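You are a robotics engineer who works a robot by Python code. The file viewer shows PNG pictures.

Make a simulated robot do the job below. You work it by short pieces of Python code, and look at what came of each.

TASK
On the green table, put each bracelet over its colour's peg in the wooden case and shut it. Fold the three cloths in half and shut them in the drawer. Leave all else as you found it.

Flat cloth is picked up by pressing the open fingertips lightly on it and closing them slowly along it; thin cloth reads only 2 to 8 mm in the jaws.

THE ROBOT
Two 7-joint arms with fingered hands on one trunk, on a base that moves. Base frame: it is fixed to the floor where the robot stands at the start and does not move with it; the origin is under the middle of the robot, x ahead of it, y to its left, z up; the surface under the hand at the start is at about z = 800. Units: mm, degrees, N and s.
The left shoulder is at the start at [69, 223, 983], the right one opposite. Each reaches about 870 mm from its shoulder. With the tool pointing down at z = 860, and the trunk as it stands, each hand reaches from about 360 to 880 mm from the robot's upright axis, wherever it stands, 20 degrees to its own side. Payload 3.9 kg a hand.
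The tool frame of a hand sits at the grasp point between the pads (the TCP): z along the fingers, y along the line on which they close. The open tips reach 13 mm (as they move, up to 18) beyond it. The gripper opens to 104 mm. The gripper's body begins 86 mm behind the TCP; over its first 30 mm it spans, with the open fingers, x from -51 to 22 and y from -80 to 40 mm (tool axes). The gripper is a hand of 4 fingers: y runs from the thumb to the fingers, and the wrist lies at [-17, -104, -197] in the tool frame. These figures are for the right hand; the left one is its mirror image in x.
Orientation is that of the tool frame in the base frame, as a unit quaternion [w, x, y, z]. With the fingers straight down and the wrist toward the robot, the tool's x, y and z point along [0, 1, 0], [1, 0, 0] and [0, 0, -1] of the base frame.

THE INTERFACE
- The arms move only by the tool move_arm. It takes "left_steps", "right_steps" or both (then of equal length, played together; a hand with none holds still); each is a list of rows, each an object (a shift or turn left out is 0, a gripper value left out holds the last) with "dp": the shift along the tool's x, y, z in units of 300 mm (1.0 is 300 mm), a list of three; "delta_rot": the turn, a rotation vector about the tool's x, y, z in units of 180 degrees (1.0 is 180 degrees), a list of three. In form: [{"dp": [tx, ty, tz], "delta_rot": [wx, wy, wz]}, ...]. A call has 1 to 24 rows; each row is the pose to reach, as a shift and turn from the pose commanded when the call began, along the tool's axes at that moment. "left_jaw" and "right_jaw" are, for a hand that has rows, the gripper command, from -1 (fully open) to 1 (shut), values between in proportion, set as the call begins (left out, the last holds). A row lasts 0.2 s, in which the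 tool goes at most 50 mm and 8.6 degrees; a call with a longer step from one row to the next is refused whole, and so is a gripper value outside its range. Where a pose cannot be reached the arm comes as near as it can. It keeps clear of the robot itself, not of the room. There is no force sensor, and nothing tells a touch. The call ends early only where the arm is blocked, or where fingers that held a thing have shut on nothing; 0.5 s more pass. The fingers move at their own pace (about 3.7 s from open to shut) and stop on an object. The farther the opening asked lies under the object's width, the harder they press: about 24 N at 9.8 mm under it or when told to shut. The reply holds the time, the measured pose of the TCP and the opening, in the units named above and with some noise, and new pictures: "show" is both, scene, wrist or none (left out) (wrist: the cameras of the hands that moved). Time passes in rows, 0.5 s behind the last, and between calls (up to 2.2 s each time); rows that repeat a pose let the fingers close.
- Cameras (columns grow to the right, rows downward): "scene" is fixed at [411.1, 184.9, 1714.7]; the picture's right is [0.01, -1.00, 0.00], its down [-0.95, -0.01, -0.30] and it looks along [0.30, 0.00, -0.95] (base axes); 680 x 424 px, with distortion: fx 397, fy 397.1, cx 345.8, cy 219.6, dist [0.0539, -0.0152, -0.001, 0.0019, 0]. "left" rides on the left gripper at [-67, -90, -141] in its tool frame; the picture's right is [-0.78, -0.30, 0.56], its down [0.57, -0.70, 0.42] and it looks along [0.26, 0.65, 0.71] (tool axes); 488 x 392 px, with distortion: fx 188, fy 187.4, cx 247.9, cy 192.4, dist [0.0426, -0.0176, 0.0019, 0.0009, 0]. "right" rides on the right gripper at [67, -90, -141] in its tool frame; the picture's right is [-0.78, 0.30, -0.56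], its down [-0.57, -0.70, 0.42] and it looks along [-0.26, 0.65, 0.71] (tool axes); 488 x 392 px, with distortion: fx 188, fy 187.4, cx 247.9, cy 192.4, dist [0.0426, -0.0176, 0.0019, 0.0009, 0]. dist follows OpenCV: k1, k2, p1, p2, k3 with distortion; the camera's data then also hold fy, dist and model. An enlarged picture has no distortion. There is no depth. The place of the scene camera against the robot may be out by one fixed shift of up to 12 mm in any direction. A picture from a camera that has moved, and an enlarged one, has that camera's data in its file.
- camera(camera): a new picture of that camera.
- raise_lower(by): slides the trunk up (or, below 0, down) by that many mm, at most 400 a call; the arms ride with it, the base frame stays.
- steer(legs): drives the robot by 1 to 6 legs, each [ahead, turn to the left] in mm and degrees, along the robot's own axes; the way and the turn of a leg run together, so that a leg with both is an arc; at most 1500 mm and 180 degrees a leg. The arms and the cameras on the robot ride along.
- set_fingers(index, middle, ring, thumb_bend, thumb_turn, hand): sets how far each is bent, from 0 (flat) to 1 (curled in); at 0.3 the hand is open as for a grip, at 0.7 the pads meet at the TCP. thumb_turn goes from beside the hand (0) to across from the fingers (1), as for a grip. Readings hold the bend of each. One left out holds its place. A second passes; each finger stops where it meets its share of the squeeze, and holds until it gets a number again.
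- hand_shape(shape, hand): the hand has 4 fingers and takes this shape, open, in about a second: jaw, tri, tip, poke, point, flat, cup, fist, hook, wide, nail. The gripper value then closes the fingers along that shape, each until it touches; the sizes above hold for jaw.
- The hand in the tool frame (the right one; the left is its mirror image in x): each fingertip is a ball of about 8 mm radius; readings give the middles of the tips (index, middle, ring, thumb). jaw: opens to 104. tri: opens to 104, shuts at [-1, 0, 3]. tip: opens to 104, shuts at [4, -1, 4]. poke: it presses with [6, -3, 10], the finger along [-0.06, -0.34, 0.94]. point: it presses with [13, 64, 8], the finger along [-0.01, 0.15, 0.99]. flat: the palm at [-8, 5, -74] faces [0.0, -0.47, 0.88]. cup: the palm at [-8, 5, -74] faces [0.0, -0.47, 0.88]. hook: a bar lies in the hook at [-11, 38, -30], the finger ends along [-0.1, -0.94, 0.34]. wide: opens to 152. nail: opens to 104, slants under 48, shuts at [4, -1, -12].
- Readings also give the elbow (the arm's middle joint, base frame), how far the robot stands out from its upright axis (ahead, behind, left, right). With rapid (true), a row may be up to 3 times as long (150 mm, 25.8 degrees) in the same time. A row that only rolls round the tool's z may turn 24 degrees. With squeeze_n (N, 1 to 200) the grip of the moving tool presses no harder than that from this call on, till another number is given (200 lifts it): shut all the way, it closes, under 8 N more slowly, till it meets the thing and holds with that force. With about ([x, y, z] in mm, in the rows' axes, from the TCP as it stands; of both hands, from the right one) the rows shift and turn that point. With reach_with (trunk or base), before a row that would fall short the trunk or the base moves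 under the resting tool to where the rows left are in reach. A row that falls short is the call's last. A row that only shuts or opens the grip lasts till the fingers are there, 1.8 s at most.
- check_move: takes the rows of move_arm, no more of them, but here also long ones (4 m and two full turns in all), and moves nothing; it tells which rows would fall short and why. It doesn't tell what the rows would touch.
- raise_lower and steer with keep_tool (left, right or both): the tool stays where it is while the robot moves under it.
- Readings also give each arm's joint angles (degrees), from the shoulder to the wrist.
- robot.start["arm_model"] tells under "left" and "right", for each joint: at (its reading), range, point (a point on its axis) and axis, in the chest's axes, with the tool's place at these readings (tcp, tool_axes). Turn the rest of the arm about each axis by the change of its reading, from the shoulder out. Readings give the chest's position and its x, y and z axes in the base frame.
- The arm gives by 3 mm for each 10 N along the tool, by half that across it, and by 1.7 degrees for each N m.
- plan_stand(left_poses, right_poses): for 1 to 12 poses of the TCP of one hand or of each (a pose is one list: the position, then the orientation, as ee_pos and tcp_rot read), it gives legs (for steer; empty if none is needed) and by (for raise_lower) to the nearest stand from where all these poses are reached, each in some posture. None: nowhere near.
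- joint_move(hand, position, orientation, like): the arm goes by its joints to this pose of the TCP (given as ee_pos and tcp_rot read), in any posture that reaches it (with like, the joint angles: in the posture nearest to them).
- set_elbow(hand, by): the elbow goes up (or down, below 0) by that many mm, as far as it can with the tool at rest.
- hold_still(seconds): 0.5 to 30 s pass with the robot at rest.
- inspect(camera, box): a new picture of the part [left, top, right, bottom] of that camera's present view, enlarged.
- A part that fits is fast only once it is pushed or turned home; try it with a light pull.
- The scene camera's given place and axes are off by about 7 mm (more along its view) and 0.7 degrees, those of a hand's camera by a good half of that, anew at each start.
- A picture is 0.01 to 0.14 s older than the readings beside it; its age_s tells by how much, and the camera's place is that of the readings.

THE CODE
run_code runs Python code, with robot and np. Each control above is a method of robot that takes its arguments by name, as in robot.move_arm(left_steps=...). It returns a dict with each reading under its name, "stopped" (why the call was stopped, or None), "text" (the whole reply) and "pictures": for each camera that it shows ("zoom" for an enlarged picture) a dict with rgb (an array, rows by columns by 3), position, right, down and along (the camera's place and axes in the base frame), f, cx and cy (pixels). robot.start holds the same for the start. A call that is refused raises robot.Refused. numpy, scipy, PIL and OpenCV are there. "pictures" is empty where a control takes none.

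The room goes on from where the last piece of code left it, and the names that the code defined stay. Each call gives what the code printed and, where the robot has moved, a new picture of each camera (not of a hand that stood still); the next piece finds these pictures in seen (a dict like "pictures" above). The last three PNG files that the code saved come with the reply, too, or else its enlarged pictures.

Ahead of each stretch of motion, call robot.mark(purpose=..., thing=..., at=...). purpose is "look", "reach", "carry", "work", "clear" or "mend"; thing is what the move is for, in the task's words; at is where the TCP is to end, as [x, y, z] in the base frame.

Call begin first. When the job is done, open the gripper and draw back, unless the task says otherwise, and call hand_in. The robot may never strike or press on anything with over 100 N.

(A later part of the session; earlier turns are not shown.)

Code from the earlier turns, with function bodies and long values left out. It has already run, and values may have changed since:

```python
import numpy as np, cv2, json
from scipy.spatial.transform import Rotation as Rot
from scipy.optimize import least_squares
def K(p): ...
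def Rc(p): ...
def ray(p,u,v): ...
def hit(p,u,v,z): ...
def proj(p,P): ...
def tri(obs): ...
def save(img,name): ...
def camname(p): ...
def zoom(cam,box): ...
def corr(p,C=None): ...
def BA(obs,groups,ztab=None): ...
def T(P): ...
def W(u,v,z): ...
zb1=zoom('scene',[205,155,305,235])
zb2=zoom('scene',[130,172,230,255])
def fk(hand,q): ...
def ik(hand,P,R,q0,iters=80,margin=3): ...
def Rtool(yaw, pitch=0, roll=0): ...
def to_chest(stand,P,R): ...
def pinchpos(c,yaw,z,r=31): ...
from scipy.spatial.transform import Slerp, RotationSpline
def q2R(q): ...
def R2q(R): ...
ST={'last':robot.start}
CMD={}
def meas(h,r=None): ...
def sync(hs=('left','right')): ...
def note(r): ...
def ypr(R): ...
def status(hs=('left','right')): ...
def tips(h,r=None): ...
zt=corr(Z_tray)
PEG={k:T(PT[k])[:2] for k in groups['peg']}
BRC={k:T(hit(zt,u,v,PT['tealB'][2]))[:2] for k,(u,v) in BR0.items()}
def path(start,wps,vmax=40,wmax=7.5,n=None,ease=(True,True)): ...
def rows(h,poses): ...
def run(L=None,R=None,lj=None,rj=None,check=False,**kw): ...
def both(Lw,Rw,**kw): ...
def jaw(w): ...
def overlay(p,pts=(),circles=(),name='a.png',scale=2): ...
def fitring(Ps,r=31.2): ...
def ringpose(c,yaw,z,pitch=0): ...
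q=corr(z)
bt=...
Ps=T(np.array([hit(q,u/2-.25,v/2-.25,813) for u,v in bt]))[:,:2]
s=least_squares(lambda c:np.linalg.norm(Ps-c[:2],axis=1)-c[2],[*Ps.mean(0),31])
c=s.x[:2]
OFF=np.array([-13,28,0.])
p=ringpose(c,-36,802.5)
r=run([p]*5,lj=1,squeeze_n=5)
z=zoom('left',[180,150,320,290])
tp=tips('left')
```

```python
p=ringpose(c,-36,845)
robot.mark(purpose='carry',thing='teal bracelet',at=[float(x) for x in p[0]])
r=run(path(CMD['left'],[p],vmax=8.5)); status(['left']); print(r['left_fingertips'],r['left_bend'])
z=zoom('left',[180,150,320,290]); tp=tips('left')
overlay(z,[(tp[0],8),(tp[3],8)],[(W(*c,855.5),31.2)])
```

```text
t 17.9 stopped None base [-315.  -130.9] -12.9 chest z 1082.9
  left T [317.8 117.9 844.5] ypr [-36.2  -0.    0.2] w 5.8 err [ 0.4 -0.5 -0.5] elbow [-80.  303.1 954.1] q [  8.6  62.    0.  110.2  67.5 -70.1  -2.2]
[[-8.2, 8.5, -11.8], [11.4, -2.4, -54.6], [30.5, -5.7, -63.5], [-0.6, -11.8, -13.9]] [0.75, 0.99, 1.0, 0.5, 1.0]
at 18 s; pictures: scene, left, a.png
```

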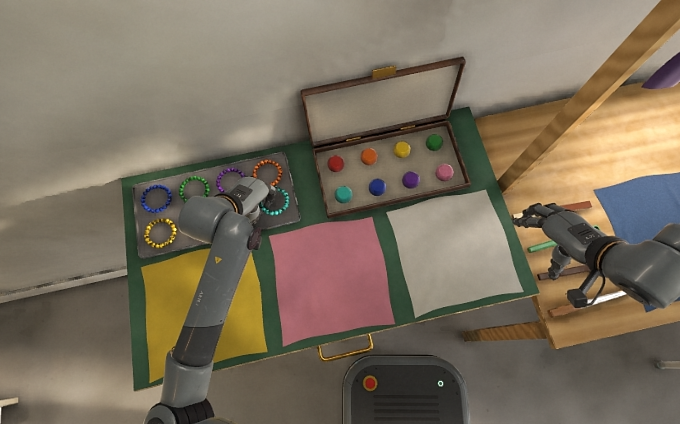

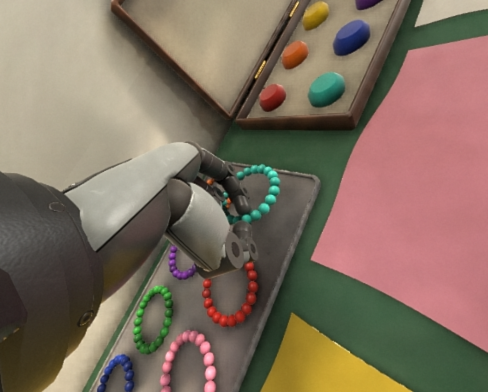

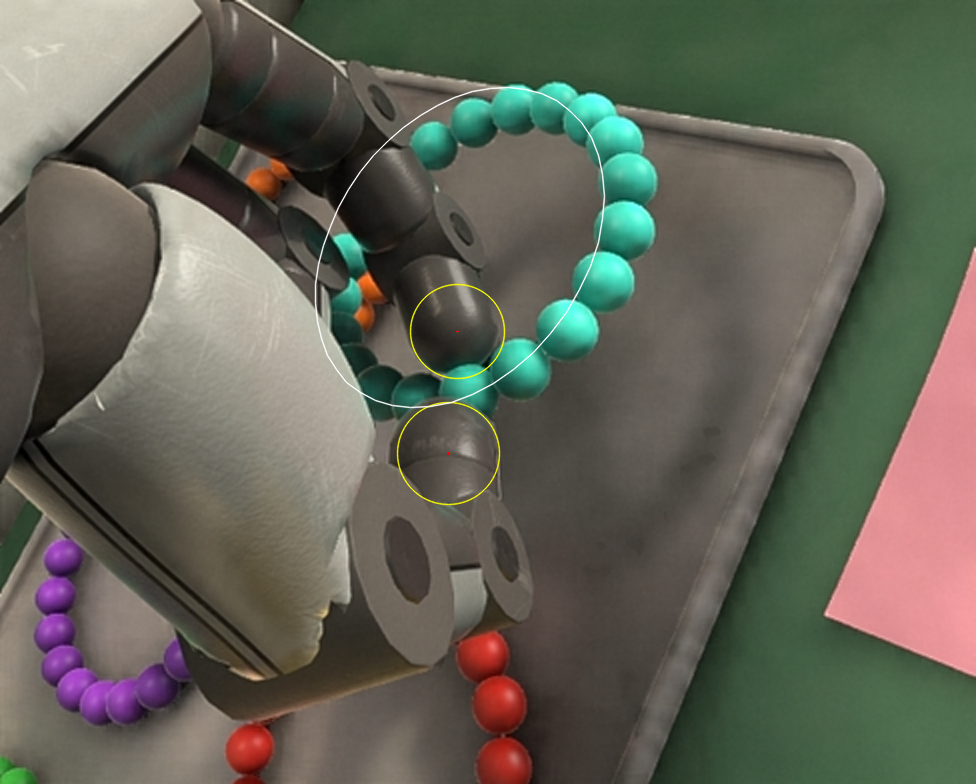

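```python
from scipy import ndimage as ndi
HUE=dict(teal=(165,22),red=(2,11),orange=(24,11),yellow=(50,11),green=(122,24),blue=(226,18),purple=(280,22),pink=(343,16))
def cmask(rgb,k):
    hsv=cv2.cvtColor(cv2.GaussianBlur(rgb,(0,0),0.8).astype(np.float32)/255,cv2.COLOR_RGB2HSV)
    h,w=HUE[k]; dh=np.abs((hsv[...,0]-h+180)%360-180)
    s=hsv[...,1]; v=hsv[...,2]
    if k=='pink': return (dh<w)&(s>0.25)&(s<0.62)&(v>0.3)
    return (dh<w)&(s>0.5)&(v>0.12)
def beads(p,k,near,rad=50):
    """bead centres (pixels) of colour k, near the 3D point"""
    q=corr(p); m=ndi.binary_fill_holes(cmask(p['rgb'],k)) if False else cmask(p['rgb'],k)
    m=ndi.binary_closing(m,iterations=1)
    lab,n=ndi.label(~m); sz=ndi.sum(~m,lab,range(1,n+1))
    for i,s_ in enumerate(sz):
        if s_<60: m[lab==i+1]=True
    d=ndi.distance_transform_edt(m); ds=ndi.gaussian_filter(d,1.2)
    dep=(near-q['position'])@q['along']; rp=5/dep*q['f']
    mx=(ds==ndi.maximum_filter(ds,size=int(rp*1.1)|1))&(d>0.62*rp)&(d<1.6*rp)
    out=[]
    for y,x in zip(*np.nonzero(mx)):
        o,r_=ray(q,x,y); w=near-o
        if np.linalg.norm(w-(w@r_)*r_)<rad: out.append((x,y))
    return np.array(out,float)
def ring_in_hand(p,k,h='left',name='a.png'):
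    P,R=meas(h); tp=np.array(ST['last'][h+'_fingertips']); mid=(tp[0]+tp[3])/2+[0,0,2]
    b=beads(p,k,P+R@(OFF+[0,0,-6])); q=corr(p)
    rs=[ray(q,*x) for x in b]; o=R.T@(rs[0][0]-P); D=np.array([R.T@x[1] for x in rs])
    def geo(x):
        n=Rot.from_euler('xy',x[3:5],degrees=True).apply([0,0,1.]); return x[:3],n
    def res(x):
        c_,n=geo(x); t=((c_-o)@n)/(D@n); X=o+D*t[:,None]
        w=mid-c_; hgt=w@n
        return np.r_[(np.linalg.norm(X-c_,axis=1)-31.3)/0.4,hgt/1.5,(np.linalg.norm(w-hgt*n)-31.3)/1.5,(x[3]-10)/15,x[4]/10]
    s=least_squares(res,[*(OFF+[0,0,-6]),10,0],loss='soft_l1'); c_,n=geo(s.x)
    a=np.linspace(0,2*np.pi,40); e1=np.cross(n,[1,0,0]); e1/=np.linalg.norm(e1); e2=np.cross(n,e1)
    ringT=c_+31.3*(np.outer(np.cos(a),e1)+np.outer(np.sin(a),e2))
    if name:
        im=p['rgb'].copy()
        for x in b: cv2.circle(im,(int(x[0]),int(x[1])),2,(255,255,255),-1)
        cv2.polylines(im,[np.round(proj(q,ringT@R.T+P)).astype(np.int32)],True,(255,255,0),1,cv2.LINE_AA); save(im,name)
    return c_,n,ringT,len(b),float(np.median(np.abs(s.fun[:len(b)]))*0.4)
ct,nt,ringT,nb,e=ring_in_hand(z,'teal'); print(ct,nt,np.degrees(np.arccos(nt[2])),ringT[:,2].max(),nb,e)
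def placepose(c,yaw,z,ct,pitch=0):
    R=Rtool(yaw,pitch); o=R@ct; o[2]=0
    return (W(c[0],c[1],z)-o,R)
p=placepose(PEG['teal'],-36,850,ct)
mid=(0.5*(CMD['left'][0]+p[0])+[0,0,12],p[1])
robot.mark(purpose='carry',thing='teal bracelet',at=[float(x) for x in p[0]])
r=run(path(CMD['left'],[mid,p],vmax=30)); status(['left'])
z=zoom('left',[170,120,330,280])
ct,nt,ringT,nb,e=ring_in_hand(z,'teal',name='b.png'); print(ct,nt,np.degrees(np.arccos(nt[2])),ringT[:,2].max(),nb,e)
overlay(z,[],[(W(*PEG['teal'],828),13),(W(*PEG['teal'],808),21),(W(*PEG['blue'],828),13),(W(*PEG['red'],828),13)],name='c.png')
```

```text
[-14.7  28.2  -5.9] [ 0.1 -0.1  1. ] 8.331747343582508 -1.3530749377100735 13 0.127894946638758
t 19.7 stopped None base [-315.  -130.9] -12.9 chest z 1082.9
  left T [309.6 -45.4 849.9] ypr [-36.   -0.2  -0. ] w 4.9 err [ 0.9 -0.4 -0.1] elbow [-17.3 245.9 933.1] q [ 25.   52.3 -20.9 115.9  50.4 -74.7  19.3]
[-12.9  28.7  -5.6] [ 0.1 -0.1  1. ] 10.646790827401203 0.21968347372614883 8 0.11636852265955433
at 20 s; pictures: scene, left, a.png, b.png, c.png
```

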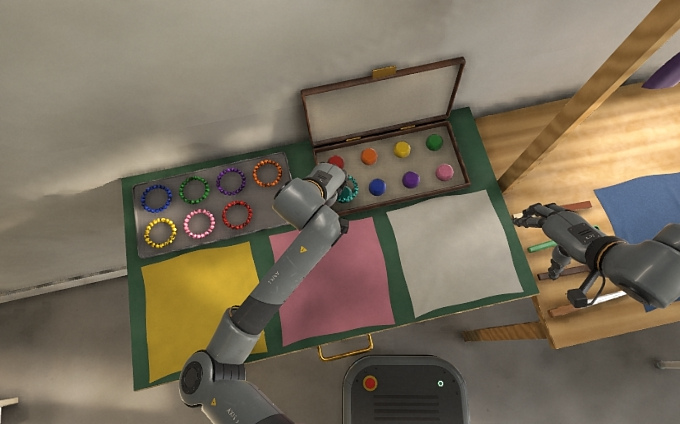

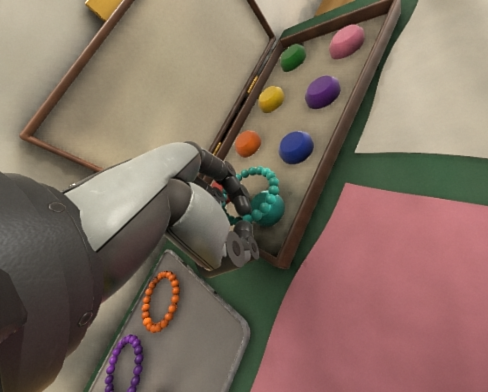

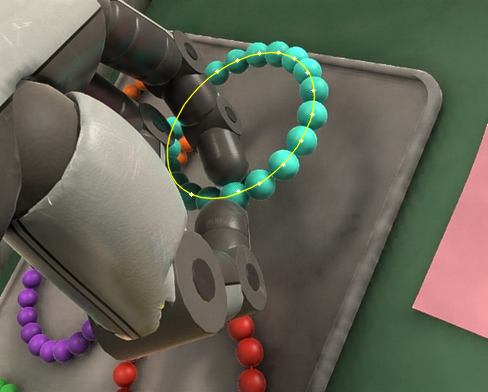

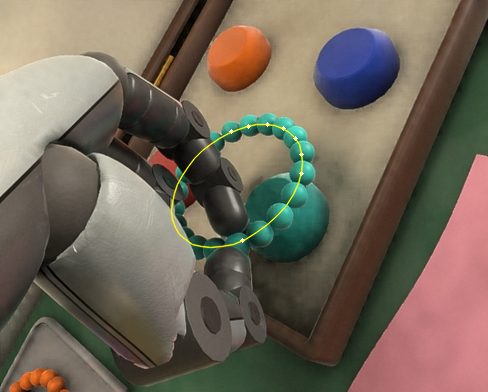

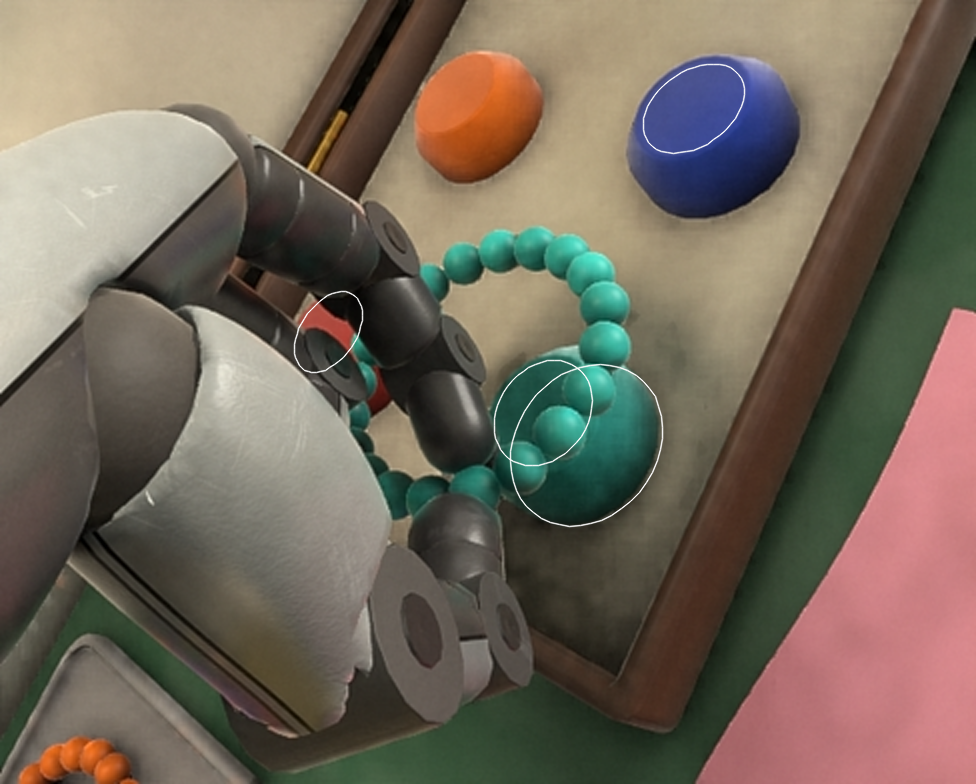

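```python
ct=np.array([-13.5,28.5,-5.7])
p=placepose(PEG['teal'],-36,822,ct*1.06)
robot.mark(purpose='carry',thing='teal bracelet',at=[float(x) for x in p[0]])
r=run(path(CMD['left'],[p],vmax=11)); status(['left'])
z=zoom('left',[170,120,330,280]); save(z['rgb'],'a.png')
ok=abs(meas('left')[0][2]-822)<1.5
if ok:
    robot.mark(purpose='clear',thing='teal bracelet',at=[float(x) for x in p[0]])
    r=run([p]*2,lj=jaw(17)); status(['left']); print(r['left_fingertips'])
    z=zoom('left',[170,120,330,280]); save(z['rgb'],'b.png')
```

```text
t 20.9 stopped None base [-315.  -130.9] -12.8 chest z 1083.0
  left T [307.4 -44.6 822.4] ypr [-36.    0.1  -0.1] w 4.9 err [ 0.5 -0.5  0.4] elbow [-27.4 247.  923.2] q [ 22.4  51.5 -22.3 115.   47.9 -71.4  18.6]
t 22.6 stopped None base [-315.  -130.9] -12.9 chest z 1083.2
  left T [307.1 -44.2 823.4] ypr [-36.    0.2  -0.1] w 20.5 err [ 0.1 -0.2  1.4] elbow [-27.4 247.  923.2] q [ 22.3  51.5 -22.2 115.1  48.  -71.4  18.6]
[[-8.9, 17.2, -11.4], [11.4, -4.0, -46.5], [30.7, -6.9, -55.1], [-1.2, -17.6, -12.5]]
at 23 s; pictures: scene, left, a.png, b.png
```

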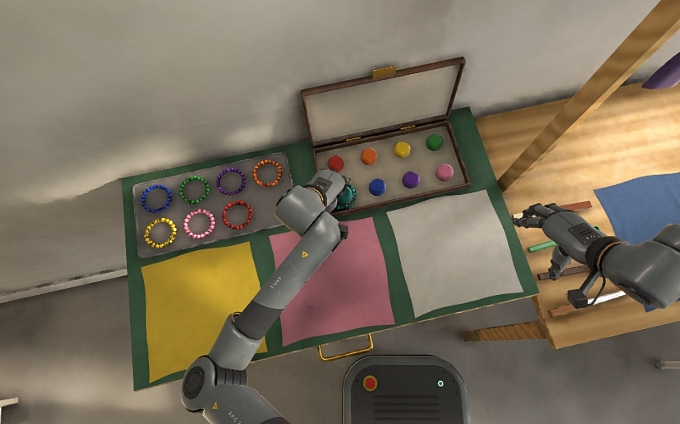

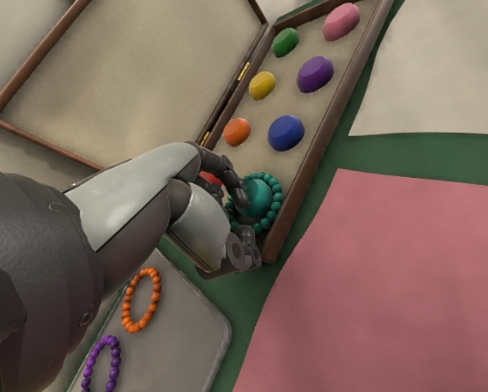

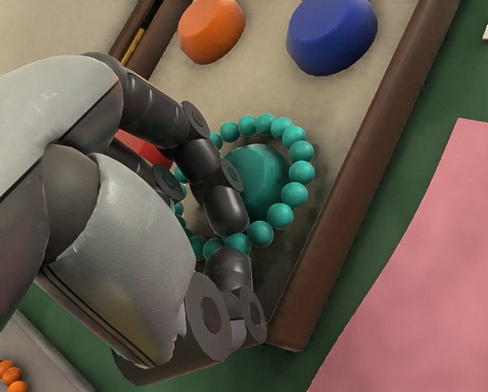

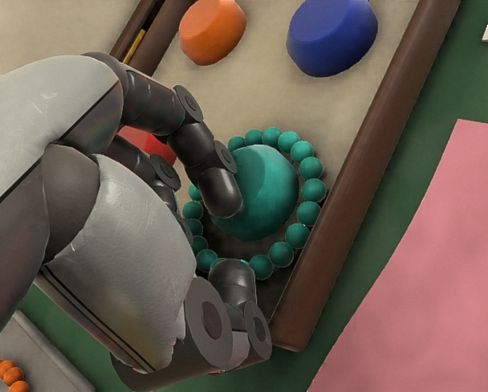

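```python
RING={}
for k,zz in dict(red=zb1,orange=zb1,purple=zb1,pink=zb2,yellow=zb2,blue=zb2,green=zb2).items():
    b=beads(zz,k,W(*BRC[k],810),rad=42); Ps=T(np.array([hit(corr(zz),*x,810.2) for x in b]))[:,:2]; cc,f=fitring(Ps)
    an=np.arctan2(*(Ps-cc).T[::-1]); ph=np.degrees(np.angle(np.exp(20j*an).mean()))/20
    RING[k]=(cc+[0.5,0],ph); print(k,len(b),cc,BRC[k],round(ph,1),np.abs(f).max().round(1),abs(np.exp(20j*an).mean()).round(2))
def pickyaw(k,want):
    ph=RING[k][1]+9; a=want-16+180; a=ph+18*np.round((a-ph)/18); return float(a-180+16)
def mark(purpose,thing,P): robot.mark(purpose=purpose,thing=thing,at=[round(float(x),1) for x in P])
def up(p,dz): return (p[0]+[0,0,dz],p[1])
def blend(a,b,s):
    return (a[0]*(1-s)+b[0]*s, Slerp([0,1],Rot.from_matrix([a[1],b[1]]))(s).as_matrix())
def approach(k,want,ztouch=802.5):
    yaw=pickyaw(k,want); cc=RING[k][0]; a=CMD['left']; p=ringpose(cc,yaw,ztouch+22)
    a1=up(a,22); hi=max(a1[0][2]+12,860)
    m1=blend(a,p,0.25); m1[0][2]=hi; m2=blend(a,p,0.8); m2[0][2]=hi-8
    L=path(a,[a1,m1,m2,p],vmax=42,ease=(True,False))+[ringpose(cc,yaw,ztouch+dz) for dz in (10,3,-1.5)]
    return L,yaw
def reach(k,want,ztouch=802.5):
    L,yaw=approach(k,want,ztouch); 
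    r=robot.check_move(left_steps=rows('left',L))
    if 'short' in r['text']: print(r['text']); return None
    mark('reach',k+' bracelet',L[-1][0]); r=run(L,lj=jaw(21))
    for i in range(3):
        e=meas('left')[0][2]-CMD['left'][0][2]
        if e>0.2: break
        print('no touch',e); r=run([up(CMD['left'],-2.5)])
    status(['left']); return yaw
yaw=reach('red',-36); print(yaw)
z=zoom('left',[180,150,320,290]); tp=tips('left')
overlay(z,[(tp[0],8),(tp[3],8)],[(W(*RING['red'][0],812.5),31.2)])
```

```text
red 21 [329.8 183.9] [329.1 184. ] -8.4 0.4 0.99
orange 20 [419.7  96.2] [420.   96.6] -3.3 0.4 0.99
purple 20 [418.  186.1] [417.1 185.9] 3.5 0.4 0.99
pink 15 [327.8 273.5] [327.8 274.1] 8.8 0.4 0.97
yellow 13 [325.8 363.5] [325.2 363.8] 1.5 0.6 0.84
blue 20 [413.4 365.4] [413.2 365.4] -1.4 0.3 0.98
green 20 [415.4 275.8] [415.5 276.2] 6.6 0.3 0.98
t 25.1 stopped None base [-315.  -130.9] -12.9 chest z 1083.3
  left T [316.6 211.1 802.5] ypr [-37.6   0.3  -0. ] w 22.3 err [ 0.7 -0.   1.5] elbow [-105.5  312.9  951.8] q [  1.8  62.2   7.1  99.3  75.8 -67.1 -20.4]
-37.430675162607685
at 25 s; pictures: scene, left, a.png
```

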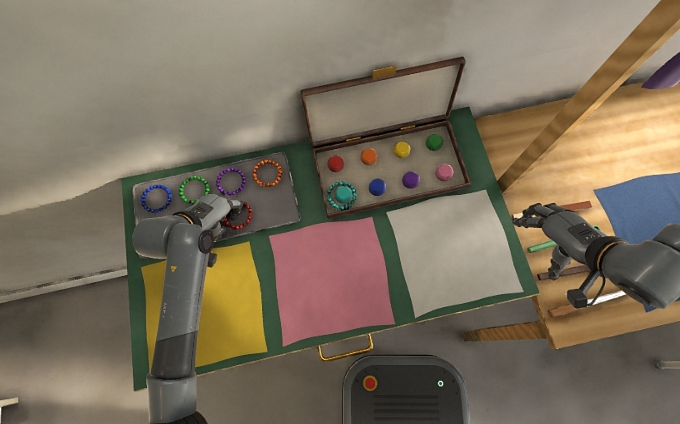

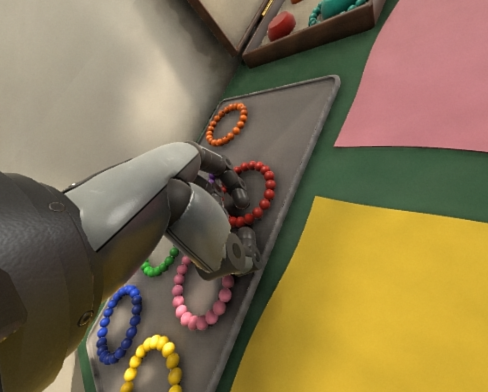

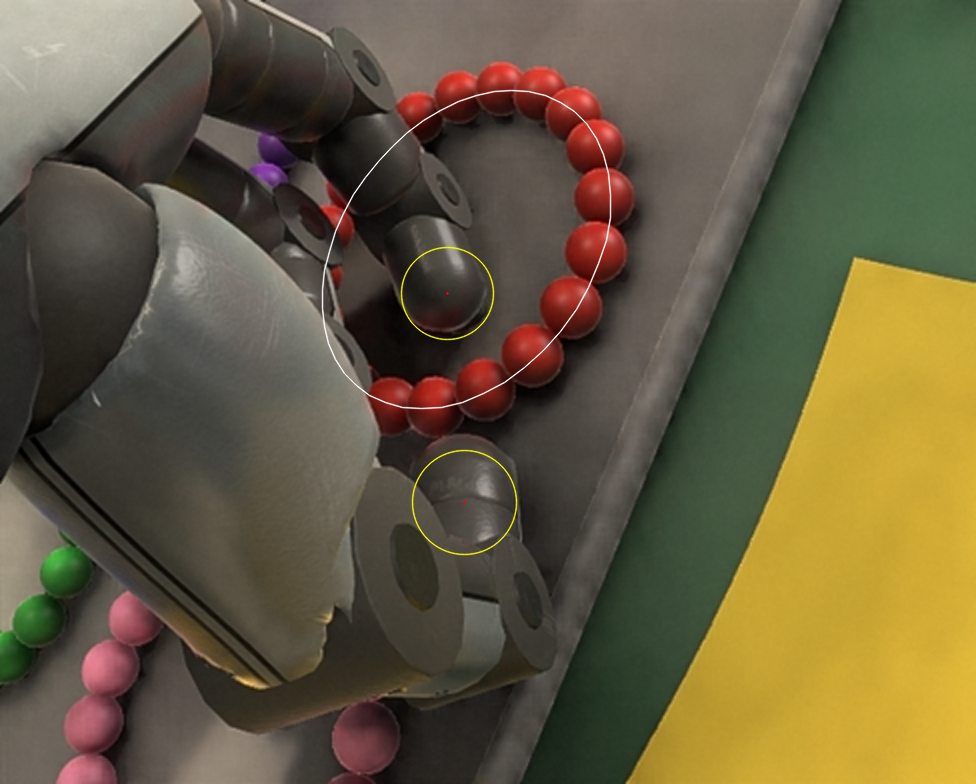

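```python
def grasp(k):
    zt_=meas('left')[0][2]; P,R=CMD['left']; p=(np.array([P[0],P[1],zt_+0.1]),R)
    r=run([p]*5,lj=1,squeeze_n=5); w=r['left_grip_width']; print('closed',w,r['left_fingertips'][0],r['left_fingertips'][3])
    if w<3: return None
    p2=up(p,38); mark('carry',k+' bracelet',p2[0])
    r=run([up(p,d) for d in (5,13,21,30,38)]); print('lifted',r['left_grip_width'])
    z=zoom('left',[180,150,320,290])
    if r['left_grip_width']<3: save(z['rgb'],'a.png'); return None
    ct,nt,ringT,nb,e=ring_in_hand(z,k); print('ring',ct,'tilt',np.degrees(np.arccos(nt[2])).round(1),'low',ringT[:,2].max().round(1),nb,round(e,2))
    return ct,ringT[:,2].max(),nb,e
def carry(k,g,yaw,zrel=824):
    ct,low=g[0],g[1]; a=CMD['left']; p=placepose(PEG[k],yaw,zrel,ct*1.05)
    hi=max(858,828+18+5+low)
    m1=blend(a,p,0.2); m1[0][2]=hi; m2=blend(a,p,0.85); m2[0][2]=hi
    L=path(a,[m1,m2,up(p,hi-zrel-12)],vmax=36,ease=(True,True)); d=hi-zrel-12
    L+=[up(p,x) for x in (d*0.62,d*0.25,0)]
    r=robot.check_move(left_steps=rows('left',L))
    if 'short' in r['text']: print(r['text']); return False
    mark('carry',k+' bracelet',p[0]); r=run(L); status(['left'])
    z=zoom('left',[170,120,330,280]); overlay(z,[],[(W(*PEG[k],828),13)],name='b.png',scale=1)
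    return r['left_grip_width']>3 and abs(meas('left')[0][2]-zrel)<2
def release(k):
    mark('clear',k+' bracelet',CMD['left'][0]); r=run([CMD['left']]*2,lj=jaw(19)); print('released',r['left_grip_width'],meas('left')[0]-CMD['left'][0])
    z=zoom('left',[170,120,330,280]); save(z['rgb'],'c.png')
g=grasp('red')
if g and g[2]>=7 and g[3]<0.5: print(carry('red',g,-28))
```

```text
closed 5.8 [-7.2, 5.9, -12.3] [-1.1, -13.5, -13.9]
lifted 3.8
ring [-16.4  25.5  -4.2] tilt 11.4 low 2.0 14 0.19
t 30.7 stopped None base [-315. -131.] -12.8 chest z 1083.2
  left T [391.5 -45.6 823.1] ypr [-28.2  -0.1  -0.2] w 3.8 err [ 0.4  0.1 -0.9] elbow [ 21.1 202.9 936.1] q [ 35.2  45.8 -27.   95.9  45.6 -69.9  19.6]
True
at 31 s; pictures: scene, left, a.png, b.png
```

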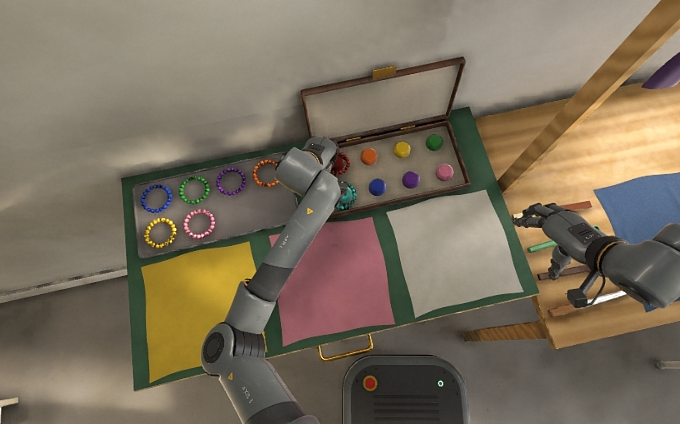

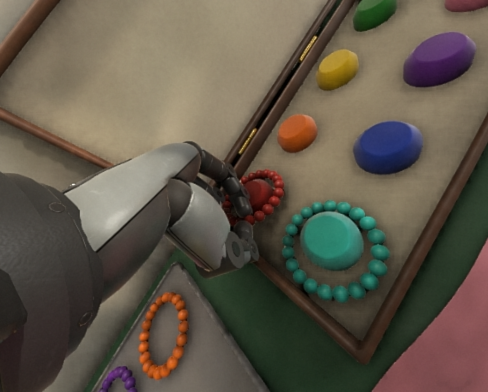

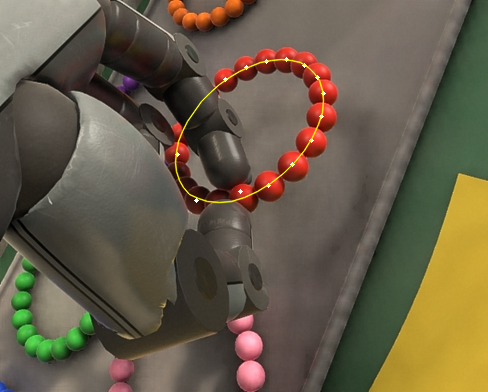

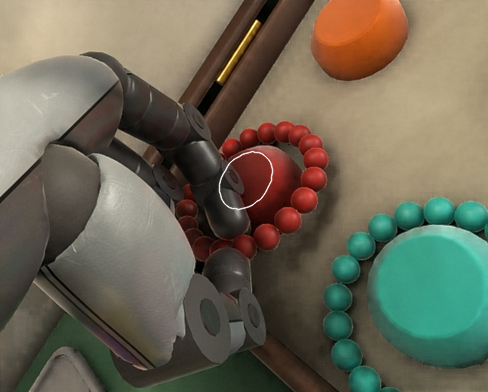

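```python
def grasp(k):
    zt_=meas('left')[0][2]; P,R=CMD['left']; p=(np.array([P[0],P[1],zt_+0.1]),R)
    r=run([p]*5,lj=1,squeeze_n=5); w=r['left_grip_width']; print('closed',w,r['left_fingertips'][0],r['left_fingertips'][3])
    if w<1.5: return None
    p2=up(p,38); mark('carry',k+' bracelet',p2[0])
    r=run([up(p,d) for d in (5,13,21,30,38)]); print('lifted',r['left_grip_width'])
    z=zoom('left',[180,150,320,290])
    if r['left_grip_width']<1.5: save(z['rgb'],'a.png'); return None
    ct,nt,ringT,nb,e=ring_in_hand(z,k); print('ring',ct,'tilt',np.degrees(np.arccos(nt[2])).round(1),'low',ringT[:,2].max().round(1),nb,round(e,2))
    return ct,ringT[:,2].max(),nb,e
def nextring(k,want,pyaw):
    global g
    if reach(k,want) is None: return False
    g=grasp(k)
    if g and g[2]>=7 and g[3]<0.5 and g[1]<14: return carry(k,g,pyaw)
    return False
release('red')
print(nextring('pink',-36,-40))
```

```text
released 22.1 [ 0.5 -0.1 -0.1]
t 35.4 stopped None base [-315. -131.] -12.9 chest z 1083.2
  left T [314.9 301.2 802.8] ypr [-37.9   0.3   0.1] w 22.0 err [0.5 0.3 1.8] elbow [-103.1  318.8  965.1] q [  2.1  64.3  12.8  85.8  83.7 -70.6 -35.5]
closed 5.4 [-7.3, 7.1, -12.4] [-0.8, -13.2, -13.5]
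lifted 4.1
ring [-12.   26.3  -1. ] tilt 21.7 low 10.6 6 0.07
False
at 38 s; pictures: scene, left, c.png, a.png
```

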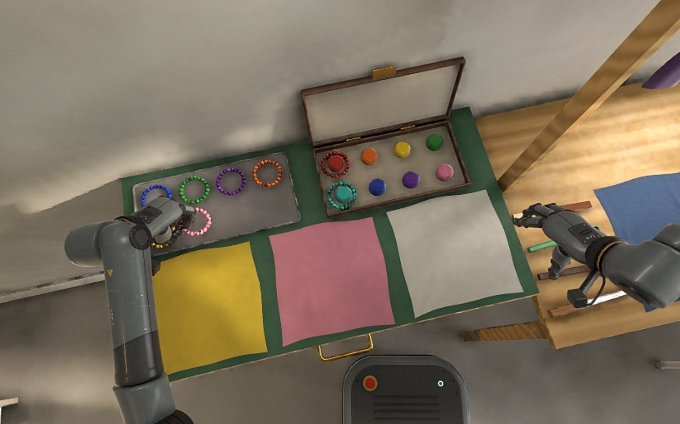

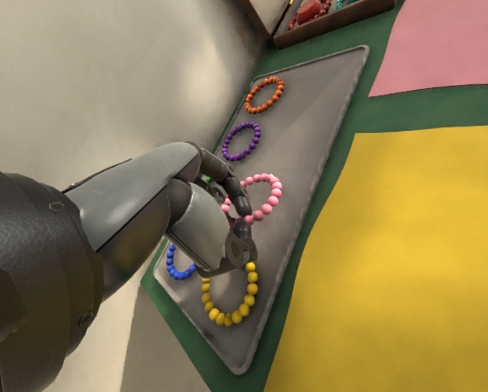

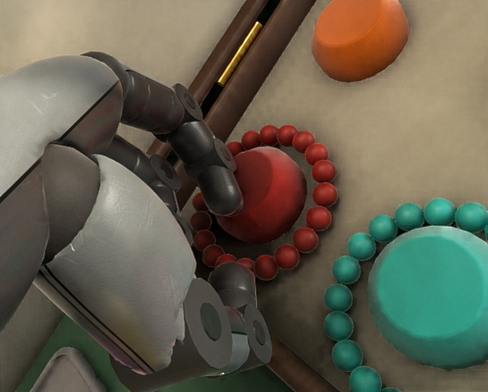

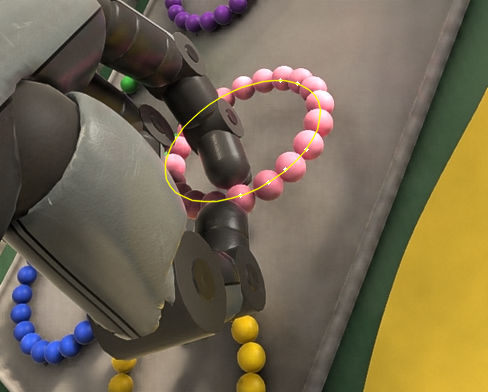

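```python
def cmask(rgb,k):
    hsv=cv2.cvtColor(cv2.GaussianBlur(rgb,(0,0),0.8).astype(np.float32)/255,cv2.COLOR_RGB2HSV)
    h,w=HUE[k]; dh=np.abs((hsv[...,0]-h+180)%360-180)
    s=hsv[...,1]; v=hsv[...,2]
    if k=='pink': return (dh<w+6)&(s<0.66)&(((s>0.25)&(v>0.3))|((s>0.08)&(v>0.8)))
    return (dh<w)&(((s>0.5)&(v>0.12))|((s>0.25)&(v>0.8)))
z=zoom('left',[180,150,320,290])
ct,nt,ringT,nb,e=ring_in_hand(z,'pink'); print('ring',ct,'tilt',np.degrees(np.arccos(nt[2])).round(1),'low',ringT[:,2].max().round(1),nb,round(e,2))
g=(ct,ringT[:,2].max(),nb,e)
if g[2]>=8 and g[3]<0.5 and g[1]<14: print(carry('pink',g,-40))
```

```text
ring [-12.5  27.2   1.8] tilt 19.6 low 12.3 11 0.21
t 42.7 stopped None base [-315. -131.] -12.8 chest z 1083.2
  left T [ 310.  -297.5  823.4] ypr [-40.1  -0.1   0.1] w 4.7 err [ 0.8 -0.7 -0.6] elbow [ 63.1  72.3 935.1] q [ 50.9  24.2 -47.3  90.6  35.1 -72.5  33. ]
True
at 43 s; pictures: scene, left, a.png, b.png
```

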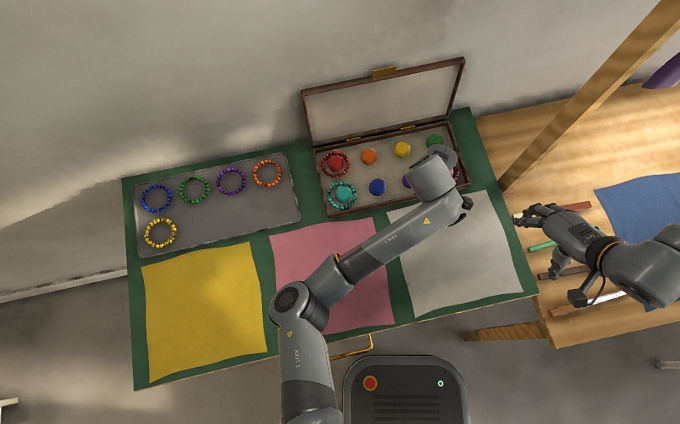

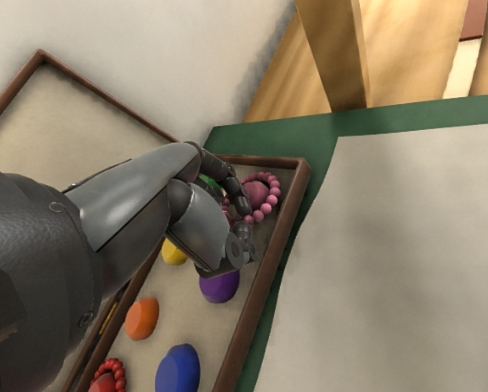

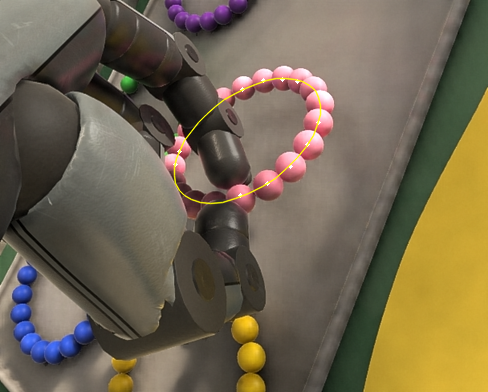

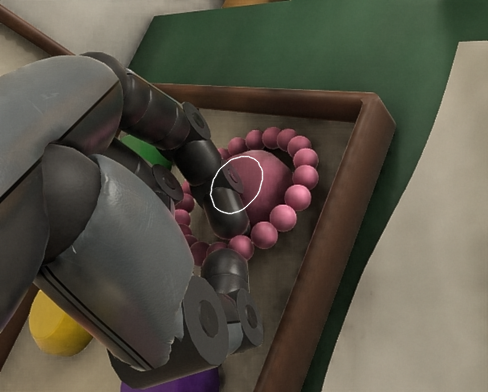

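```python
print([T(hit(zt,u,v,810)) for u,v in [(80,280),(88,280),(150,375),(149,368)]])
release('pink')
print(nextring('yellow',-28,-30))
```

```text
[array([355.1, 419.9, 810. ]), array([353.8, 414.3, 810. ]), array([273., 376., 810.]), array([278.2, 376.3, 810. ])]
released 19.6 [ 0.8 -0.7 -0.5]
t 49.3 stopped None base [-315. -131.] -12.9 chest z 1082.9
  left T [308.3 387.6 803.5] ypr [-27.4   0.1   0.3] w 21.2 err [ 0.9 -0.1  2.5] elbow [-105.9  324.6  977. ] q [  1.3  66.6  16.5  75.3  83.7 -69.2 -36.7]
closed 5.6 [-7.9, 6.3, -12.4] [-0.7, -13.0, -14.2]
lifted 5.2
ring [-12.5  27.6 -10.3] tilt 3.4 low -8.4 12 0.11
t 56.6 stopped None base [-315. -131.] -12.8 chest z 1082.1
  left T [ 388.4 -216.3  823.3] ypr [-30.1  -0.3  -0. ] w 5.0 err [ 0.7 -0.3 -0.7] elbow [ 68.6  96.6 946.9] q [ 51.3  29.3 -42.1  82.9  37.2 -70.1  31.2]
True
at 57 s; pictures: scene, left, c.png, a.png, b.png
```

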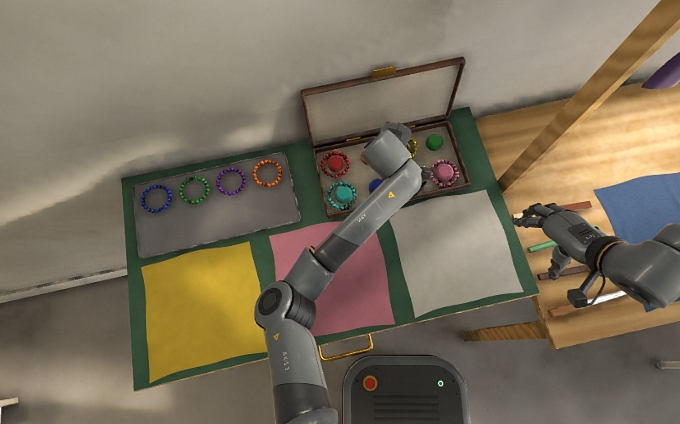

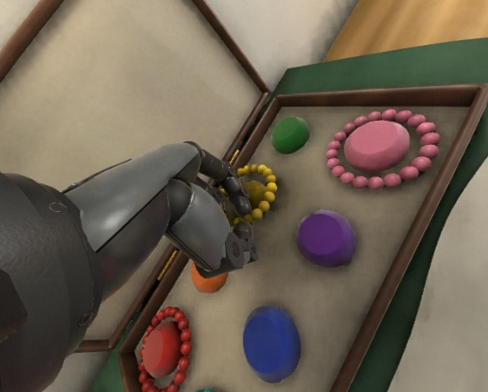

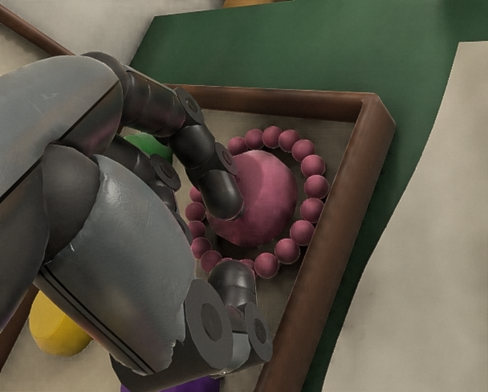

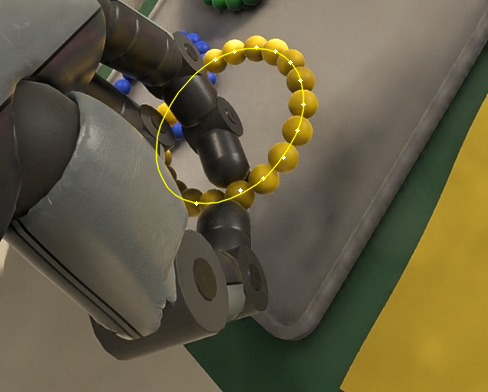

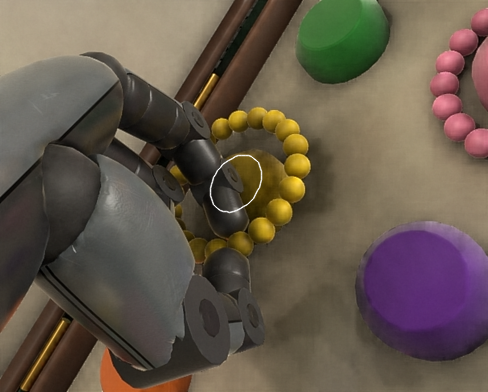

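```python
def clampu(m,umax=378):
    t=T(m[0]); m[0][:]=W(min(t[0],umax),t[1],t[2]); return m
def approach(k,want,ztouch=802.5):
    yaw=pickyaw(k,want); cc=RING[k][0]; a=CMD['left']; p=ringpose(cc,yaw,ztouch+22)
    a1=up(a,22); hi=max(a1[0][2]+12,860)
    m1=blend(a,p,0.25); m1[0][2]=hi; m2=blend(a,p,0.8); m2[0][2]=hi-8; clampu(m1); clampu(m2,385)
    L=path(a,[a1,m1,m2,p],vmax=42,ease=(True,False))+[ringpose(cc,yaw,ztouch+dz) for dz in (10,3,-1.5)]
    return L,yaw
def carry(k,g,yaw,zrel=824):
    ct,low=g[0],g[1]; a=CMD['left']; p=placepose(PEG[k],yaw,zrel,ct*1.05)
    hi=max(858,828+18+5+low)
    m1=blend(a,p,0.2); m1[0][2]=hi; m2=blend(a,p,0.85); m2[0][2]=hi; clampu(m1,385); clampu(m2,382)
    L=path(a,[m1,m2,up(p,hi-zrel-12)],vmax=36,ease=(True,True)); d=hi-zrel-12
    L+=[up(p,x) for x in (d*0.62,d*0.25,0)]
    r=robot.check_move(left_steps=rows('left',L))
    if 'short' in r['text']: print(r['text']); return False
    mark('carry',k+' bracelet',p[0]); r=run(L); status(['left'])
    z=zoom('left',[170,120,330,280]); overlay(z,[],[(W(*PEG[k],828),13)],name='b.png',scale=1)
    return r['left_grip_width']>1.5 and abs(meas('left')[0][2]-zrel)<2
release('yellow')
print(pickyaw('orange',-25))
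print(nextring('orange',-25,-28))
```

```text
released 19.6 [ 0.7 -0.5 -0.6]
-32.29805861187569
t 61.3 stopped None base [-315. -131.] -12.9 chest z 1082.4
  left T [403.9 121.8 801.9] ypr [-32.1   0.2   0. ] w 22.1 err [ 0.5 -0.3  0.9] elbow [-18.  265.4 959. ] q [ 25.8  58.2 -15.7  87.7  65.8 -62.7  -6. ]
closed 5.8 [-8.5, 7.3, -12.2] [-0.4, -12.5, -14.2]
lifted 4.0
ring [-16.7  27.1  -4.8] tilt 8.1 low -0.4 15 0.19
t 66.8 stopped None base [-315. -131.] -12.8 chest z 1082.8
  left T [ 390.6 -128.4  822.7] ypr [-28.   -0.    0.2] w 4.0 err [ 0.7  0.1 -1.3] elbow [ 48.4 160.  941.1] q [ 43.3  39.5 -36.5  91.9  40.3 -70.   28.4]
True
at 67 s; pictures: scene, left, c.png, a.png, b.png
```

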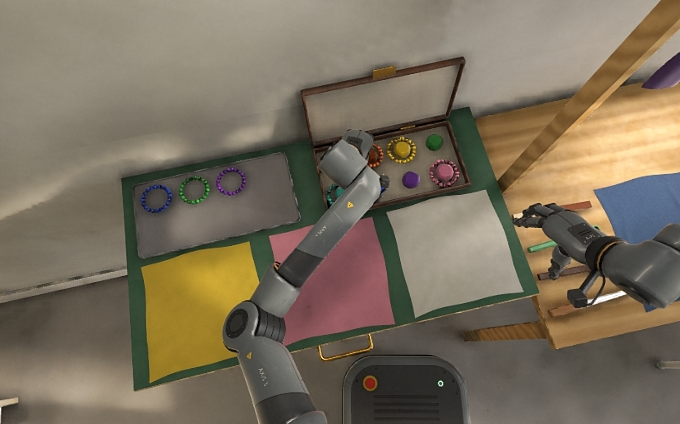

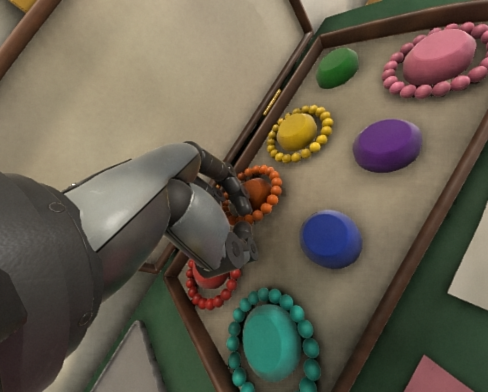

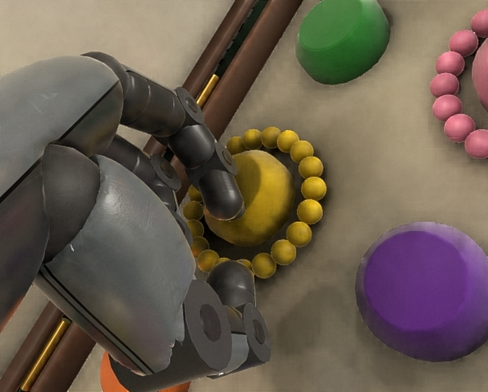

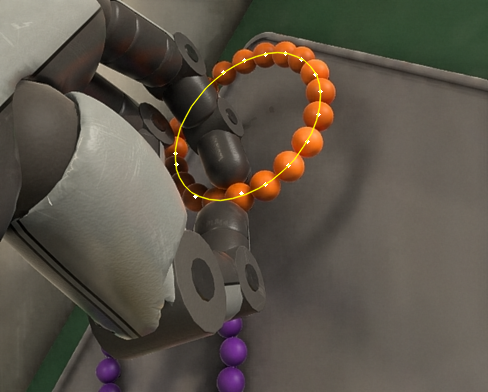

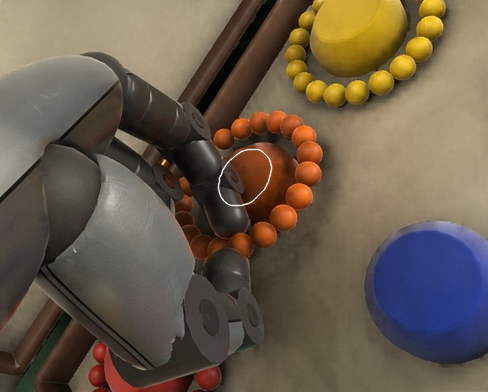

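```python
release('orange')
print(pickyaw('purple',-22))
print(nextring('purple',-22,-36))
```

```text
released 23.8 [ 1.  -0.1 -0.5]
-25.460597237623148
t 71.8 stopped None base [-315. -131.] -12.8 chest z 1083.5
  left T [398.9 209.4 802.3] ypr [-25.4   0.2   0. ] w 21.4 err [ 0.2 -0.4  1.3] elbow [-39.6 287.7 969.1] q [ 20.3  62.6  -9.5  83.6  69.3 -61.3  -9.1]
closed 5.2 [-8.1, 6.3, -11.6] [0.4, -12.6, -13.7]
lifted 4.3
ring [-15.5  26.   -4.8] tilt 10.2 low 0.8 12 0.12
t 78.3 stopped None base [-315. -131.] -12.8 chest z 1082.6
  left T [ 310.8 -212.   823.1] ypr [-36.2  -0.1   0.1] w 3.6 err [ 0.5 -0.6 -0.9] elbow [ 44.9 141.2 926.1] q [ 42.7  35.3 -42.4 102.6  36.5 -74.2  33.6]
True
at 78 s; pictures: scene, left, c.png, a.png, b.png
```

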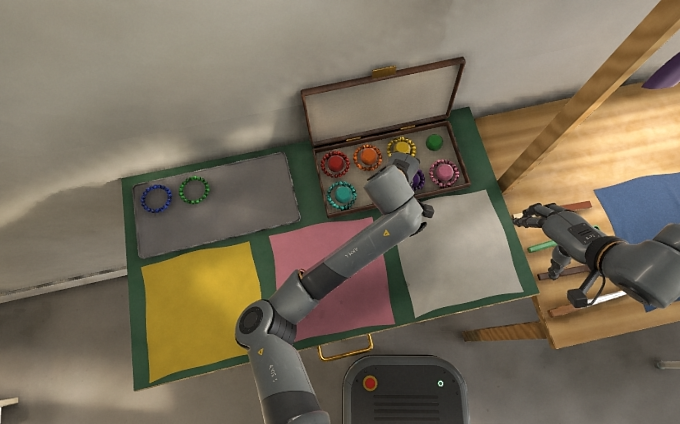

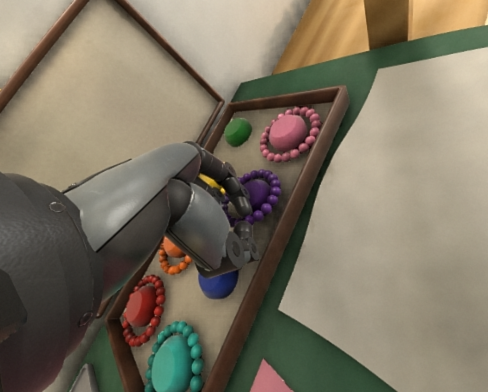

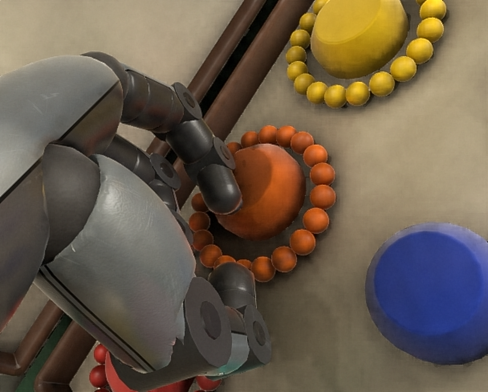

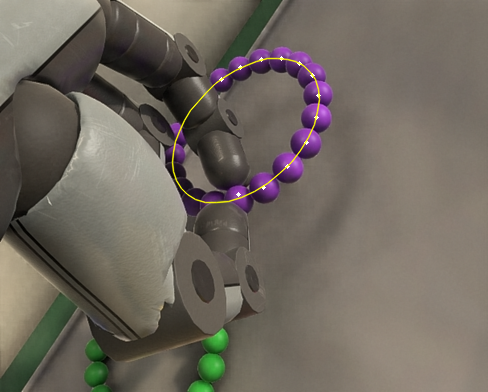

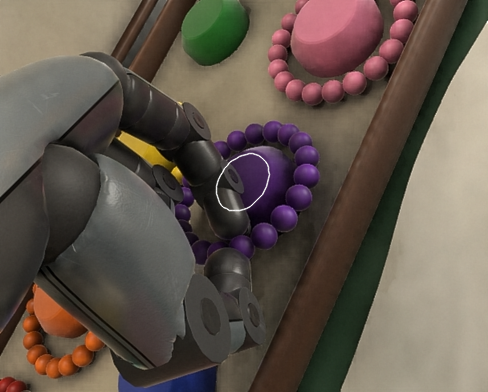

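```python
release('purple')
print(pickyaw('green',-20))
print(nextring('green',-20,-32))
```

```text
released 20.2 [ 0.6 -0.6 -0.3]
-22.418954903425657
t 83.9 stopped None base [-315. -131.] -12.9 chest z 1082.9
  left T [395.1 298.6 802.7] ypr [-22.6   0.1  -0.1] w 21.2 err [0.  0.2 1.7] elbow [-41.7 295.4 982. ] q [ 20.1  65.2  -4.9  72.3  76.  -62.1 -20.2]
closed 5.9 [-8.7, 6.6, -13.1] [0.3, -13.3, -14.4]
lifted 4.9
ring [-13.1  27.5  -7.1] tilt 7.1 low -3.2 11 0.13
t 91.1 stopped None base [-315. -131.] -12.8 chest z 1083.4
  left T [ 390.  -298.8  822.9] ypr [-31.9  -0.1  -0.1] w 3.1 err [ 0.6 -0.8 -1.1] elbow [ 80.2  30.7 969. ] q [ 60.1  19.2 -47.7  69.1  36.8 -66.2  33.3]
True
at 91 s; pictures: scene, left, c.png, a.png, b.png
```

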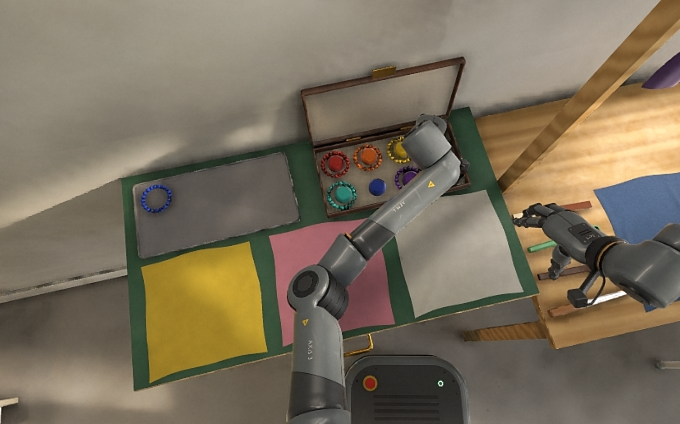

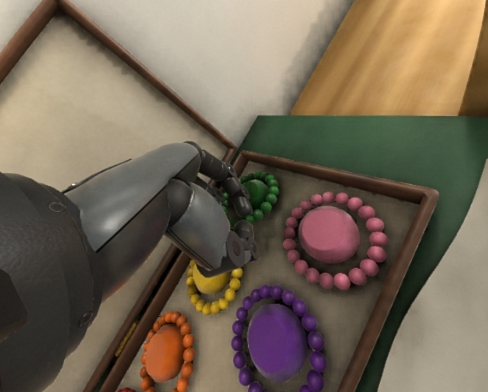

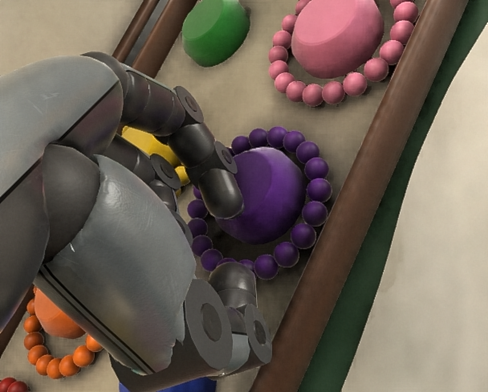

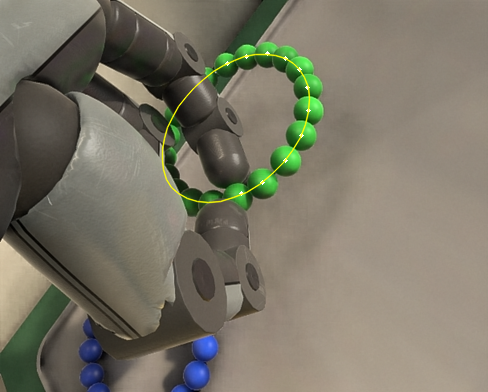

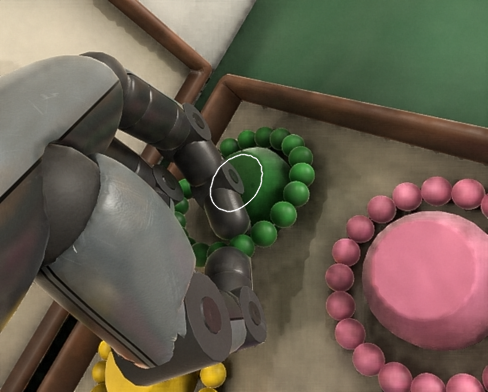

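```python
release('green')
print(pickyaw('blue',-10))
print(nextring('blue',-10,-32))
```

```text
released 18.2 [ 0.4 -0.5 -0.5]
-12.391090037908953
t 97.8 stopped None base [-315. -131.] -12.9 chest z 1083.3
  left T [389.9 383.5 803.2] ypr [-12.3   0.2   0.2] w 20.5 err [ 0.7 -0.5  2.2] elbow [-39.2 298.  991.8] q [ 21.4  66.7  -2.7  61.1  75.4 -60.6 -21.5]
closed 7.2 [-8.5, 7.6, -13.1] [-1.2, -13.0, -13.8]
lifted 5.8
ring [-14.9  23.3   3.5] tilt 26.2 low 17.3 10 0.13
False
at 101 s; pictures: scene, left, c.png, a.png
```

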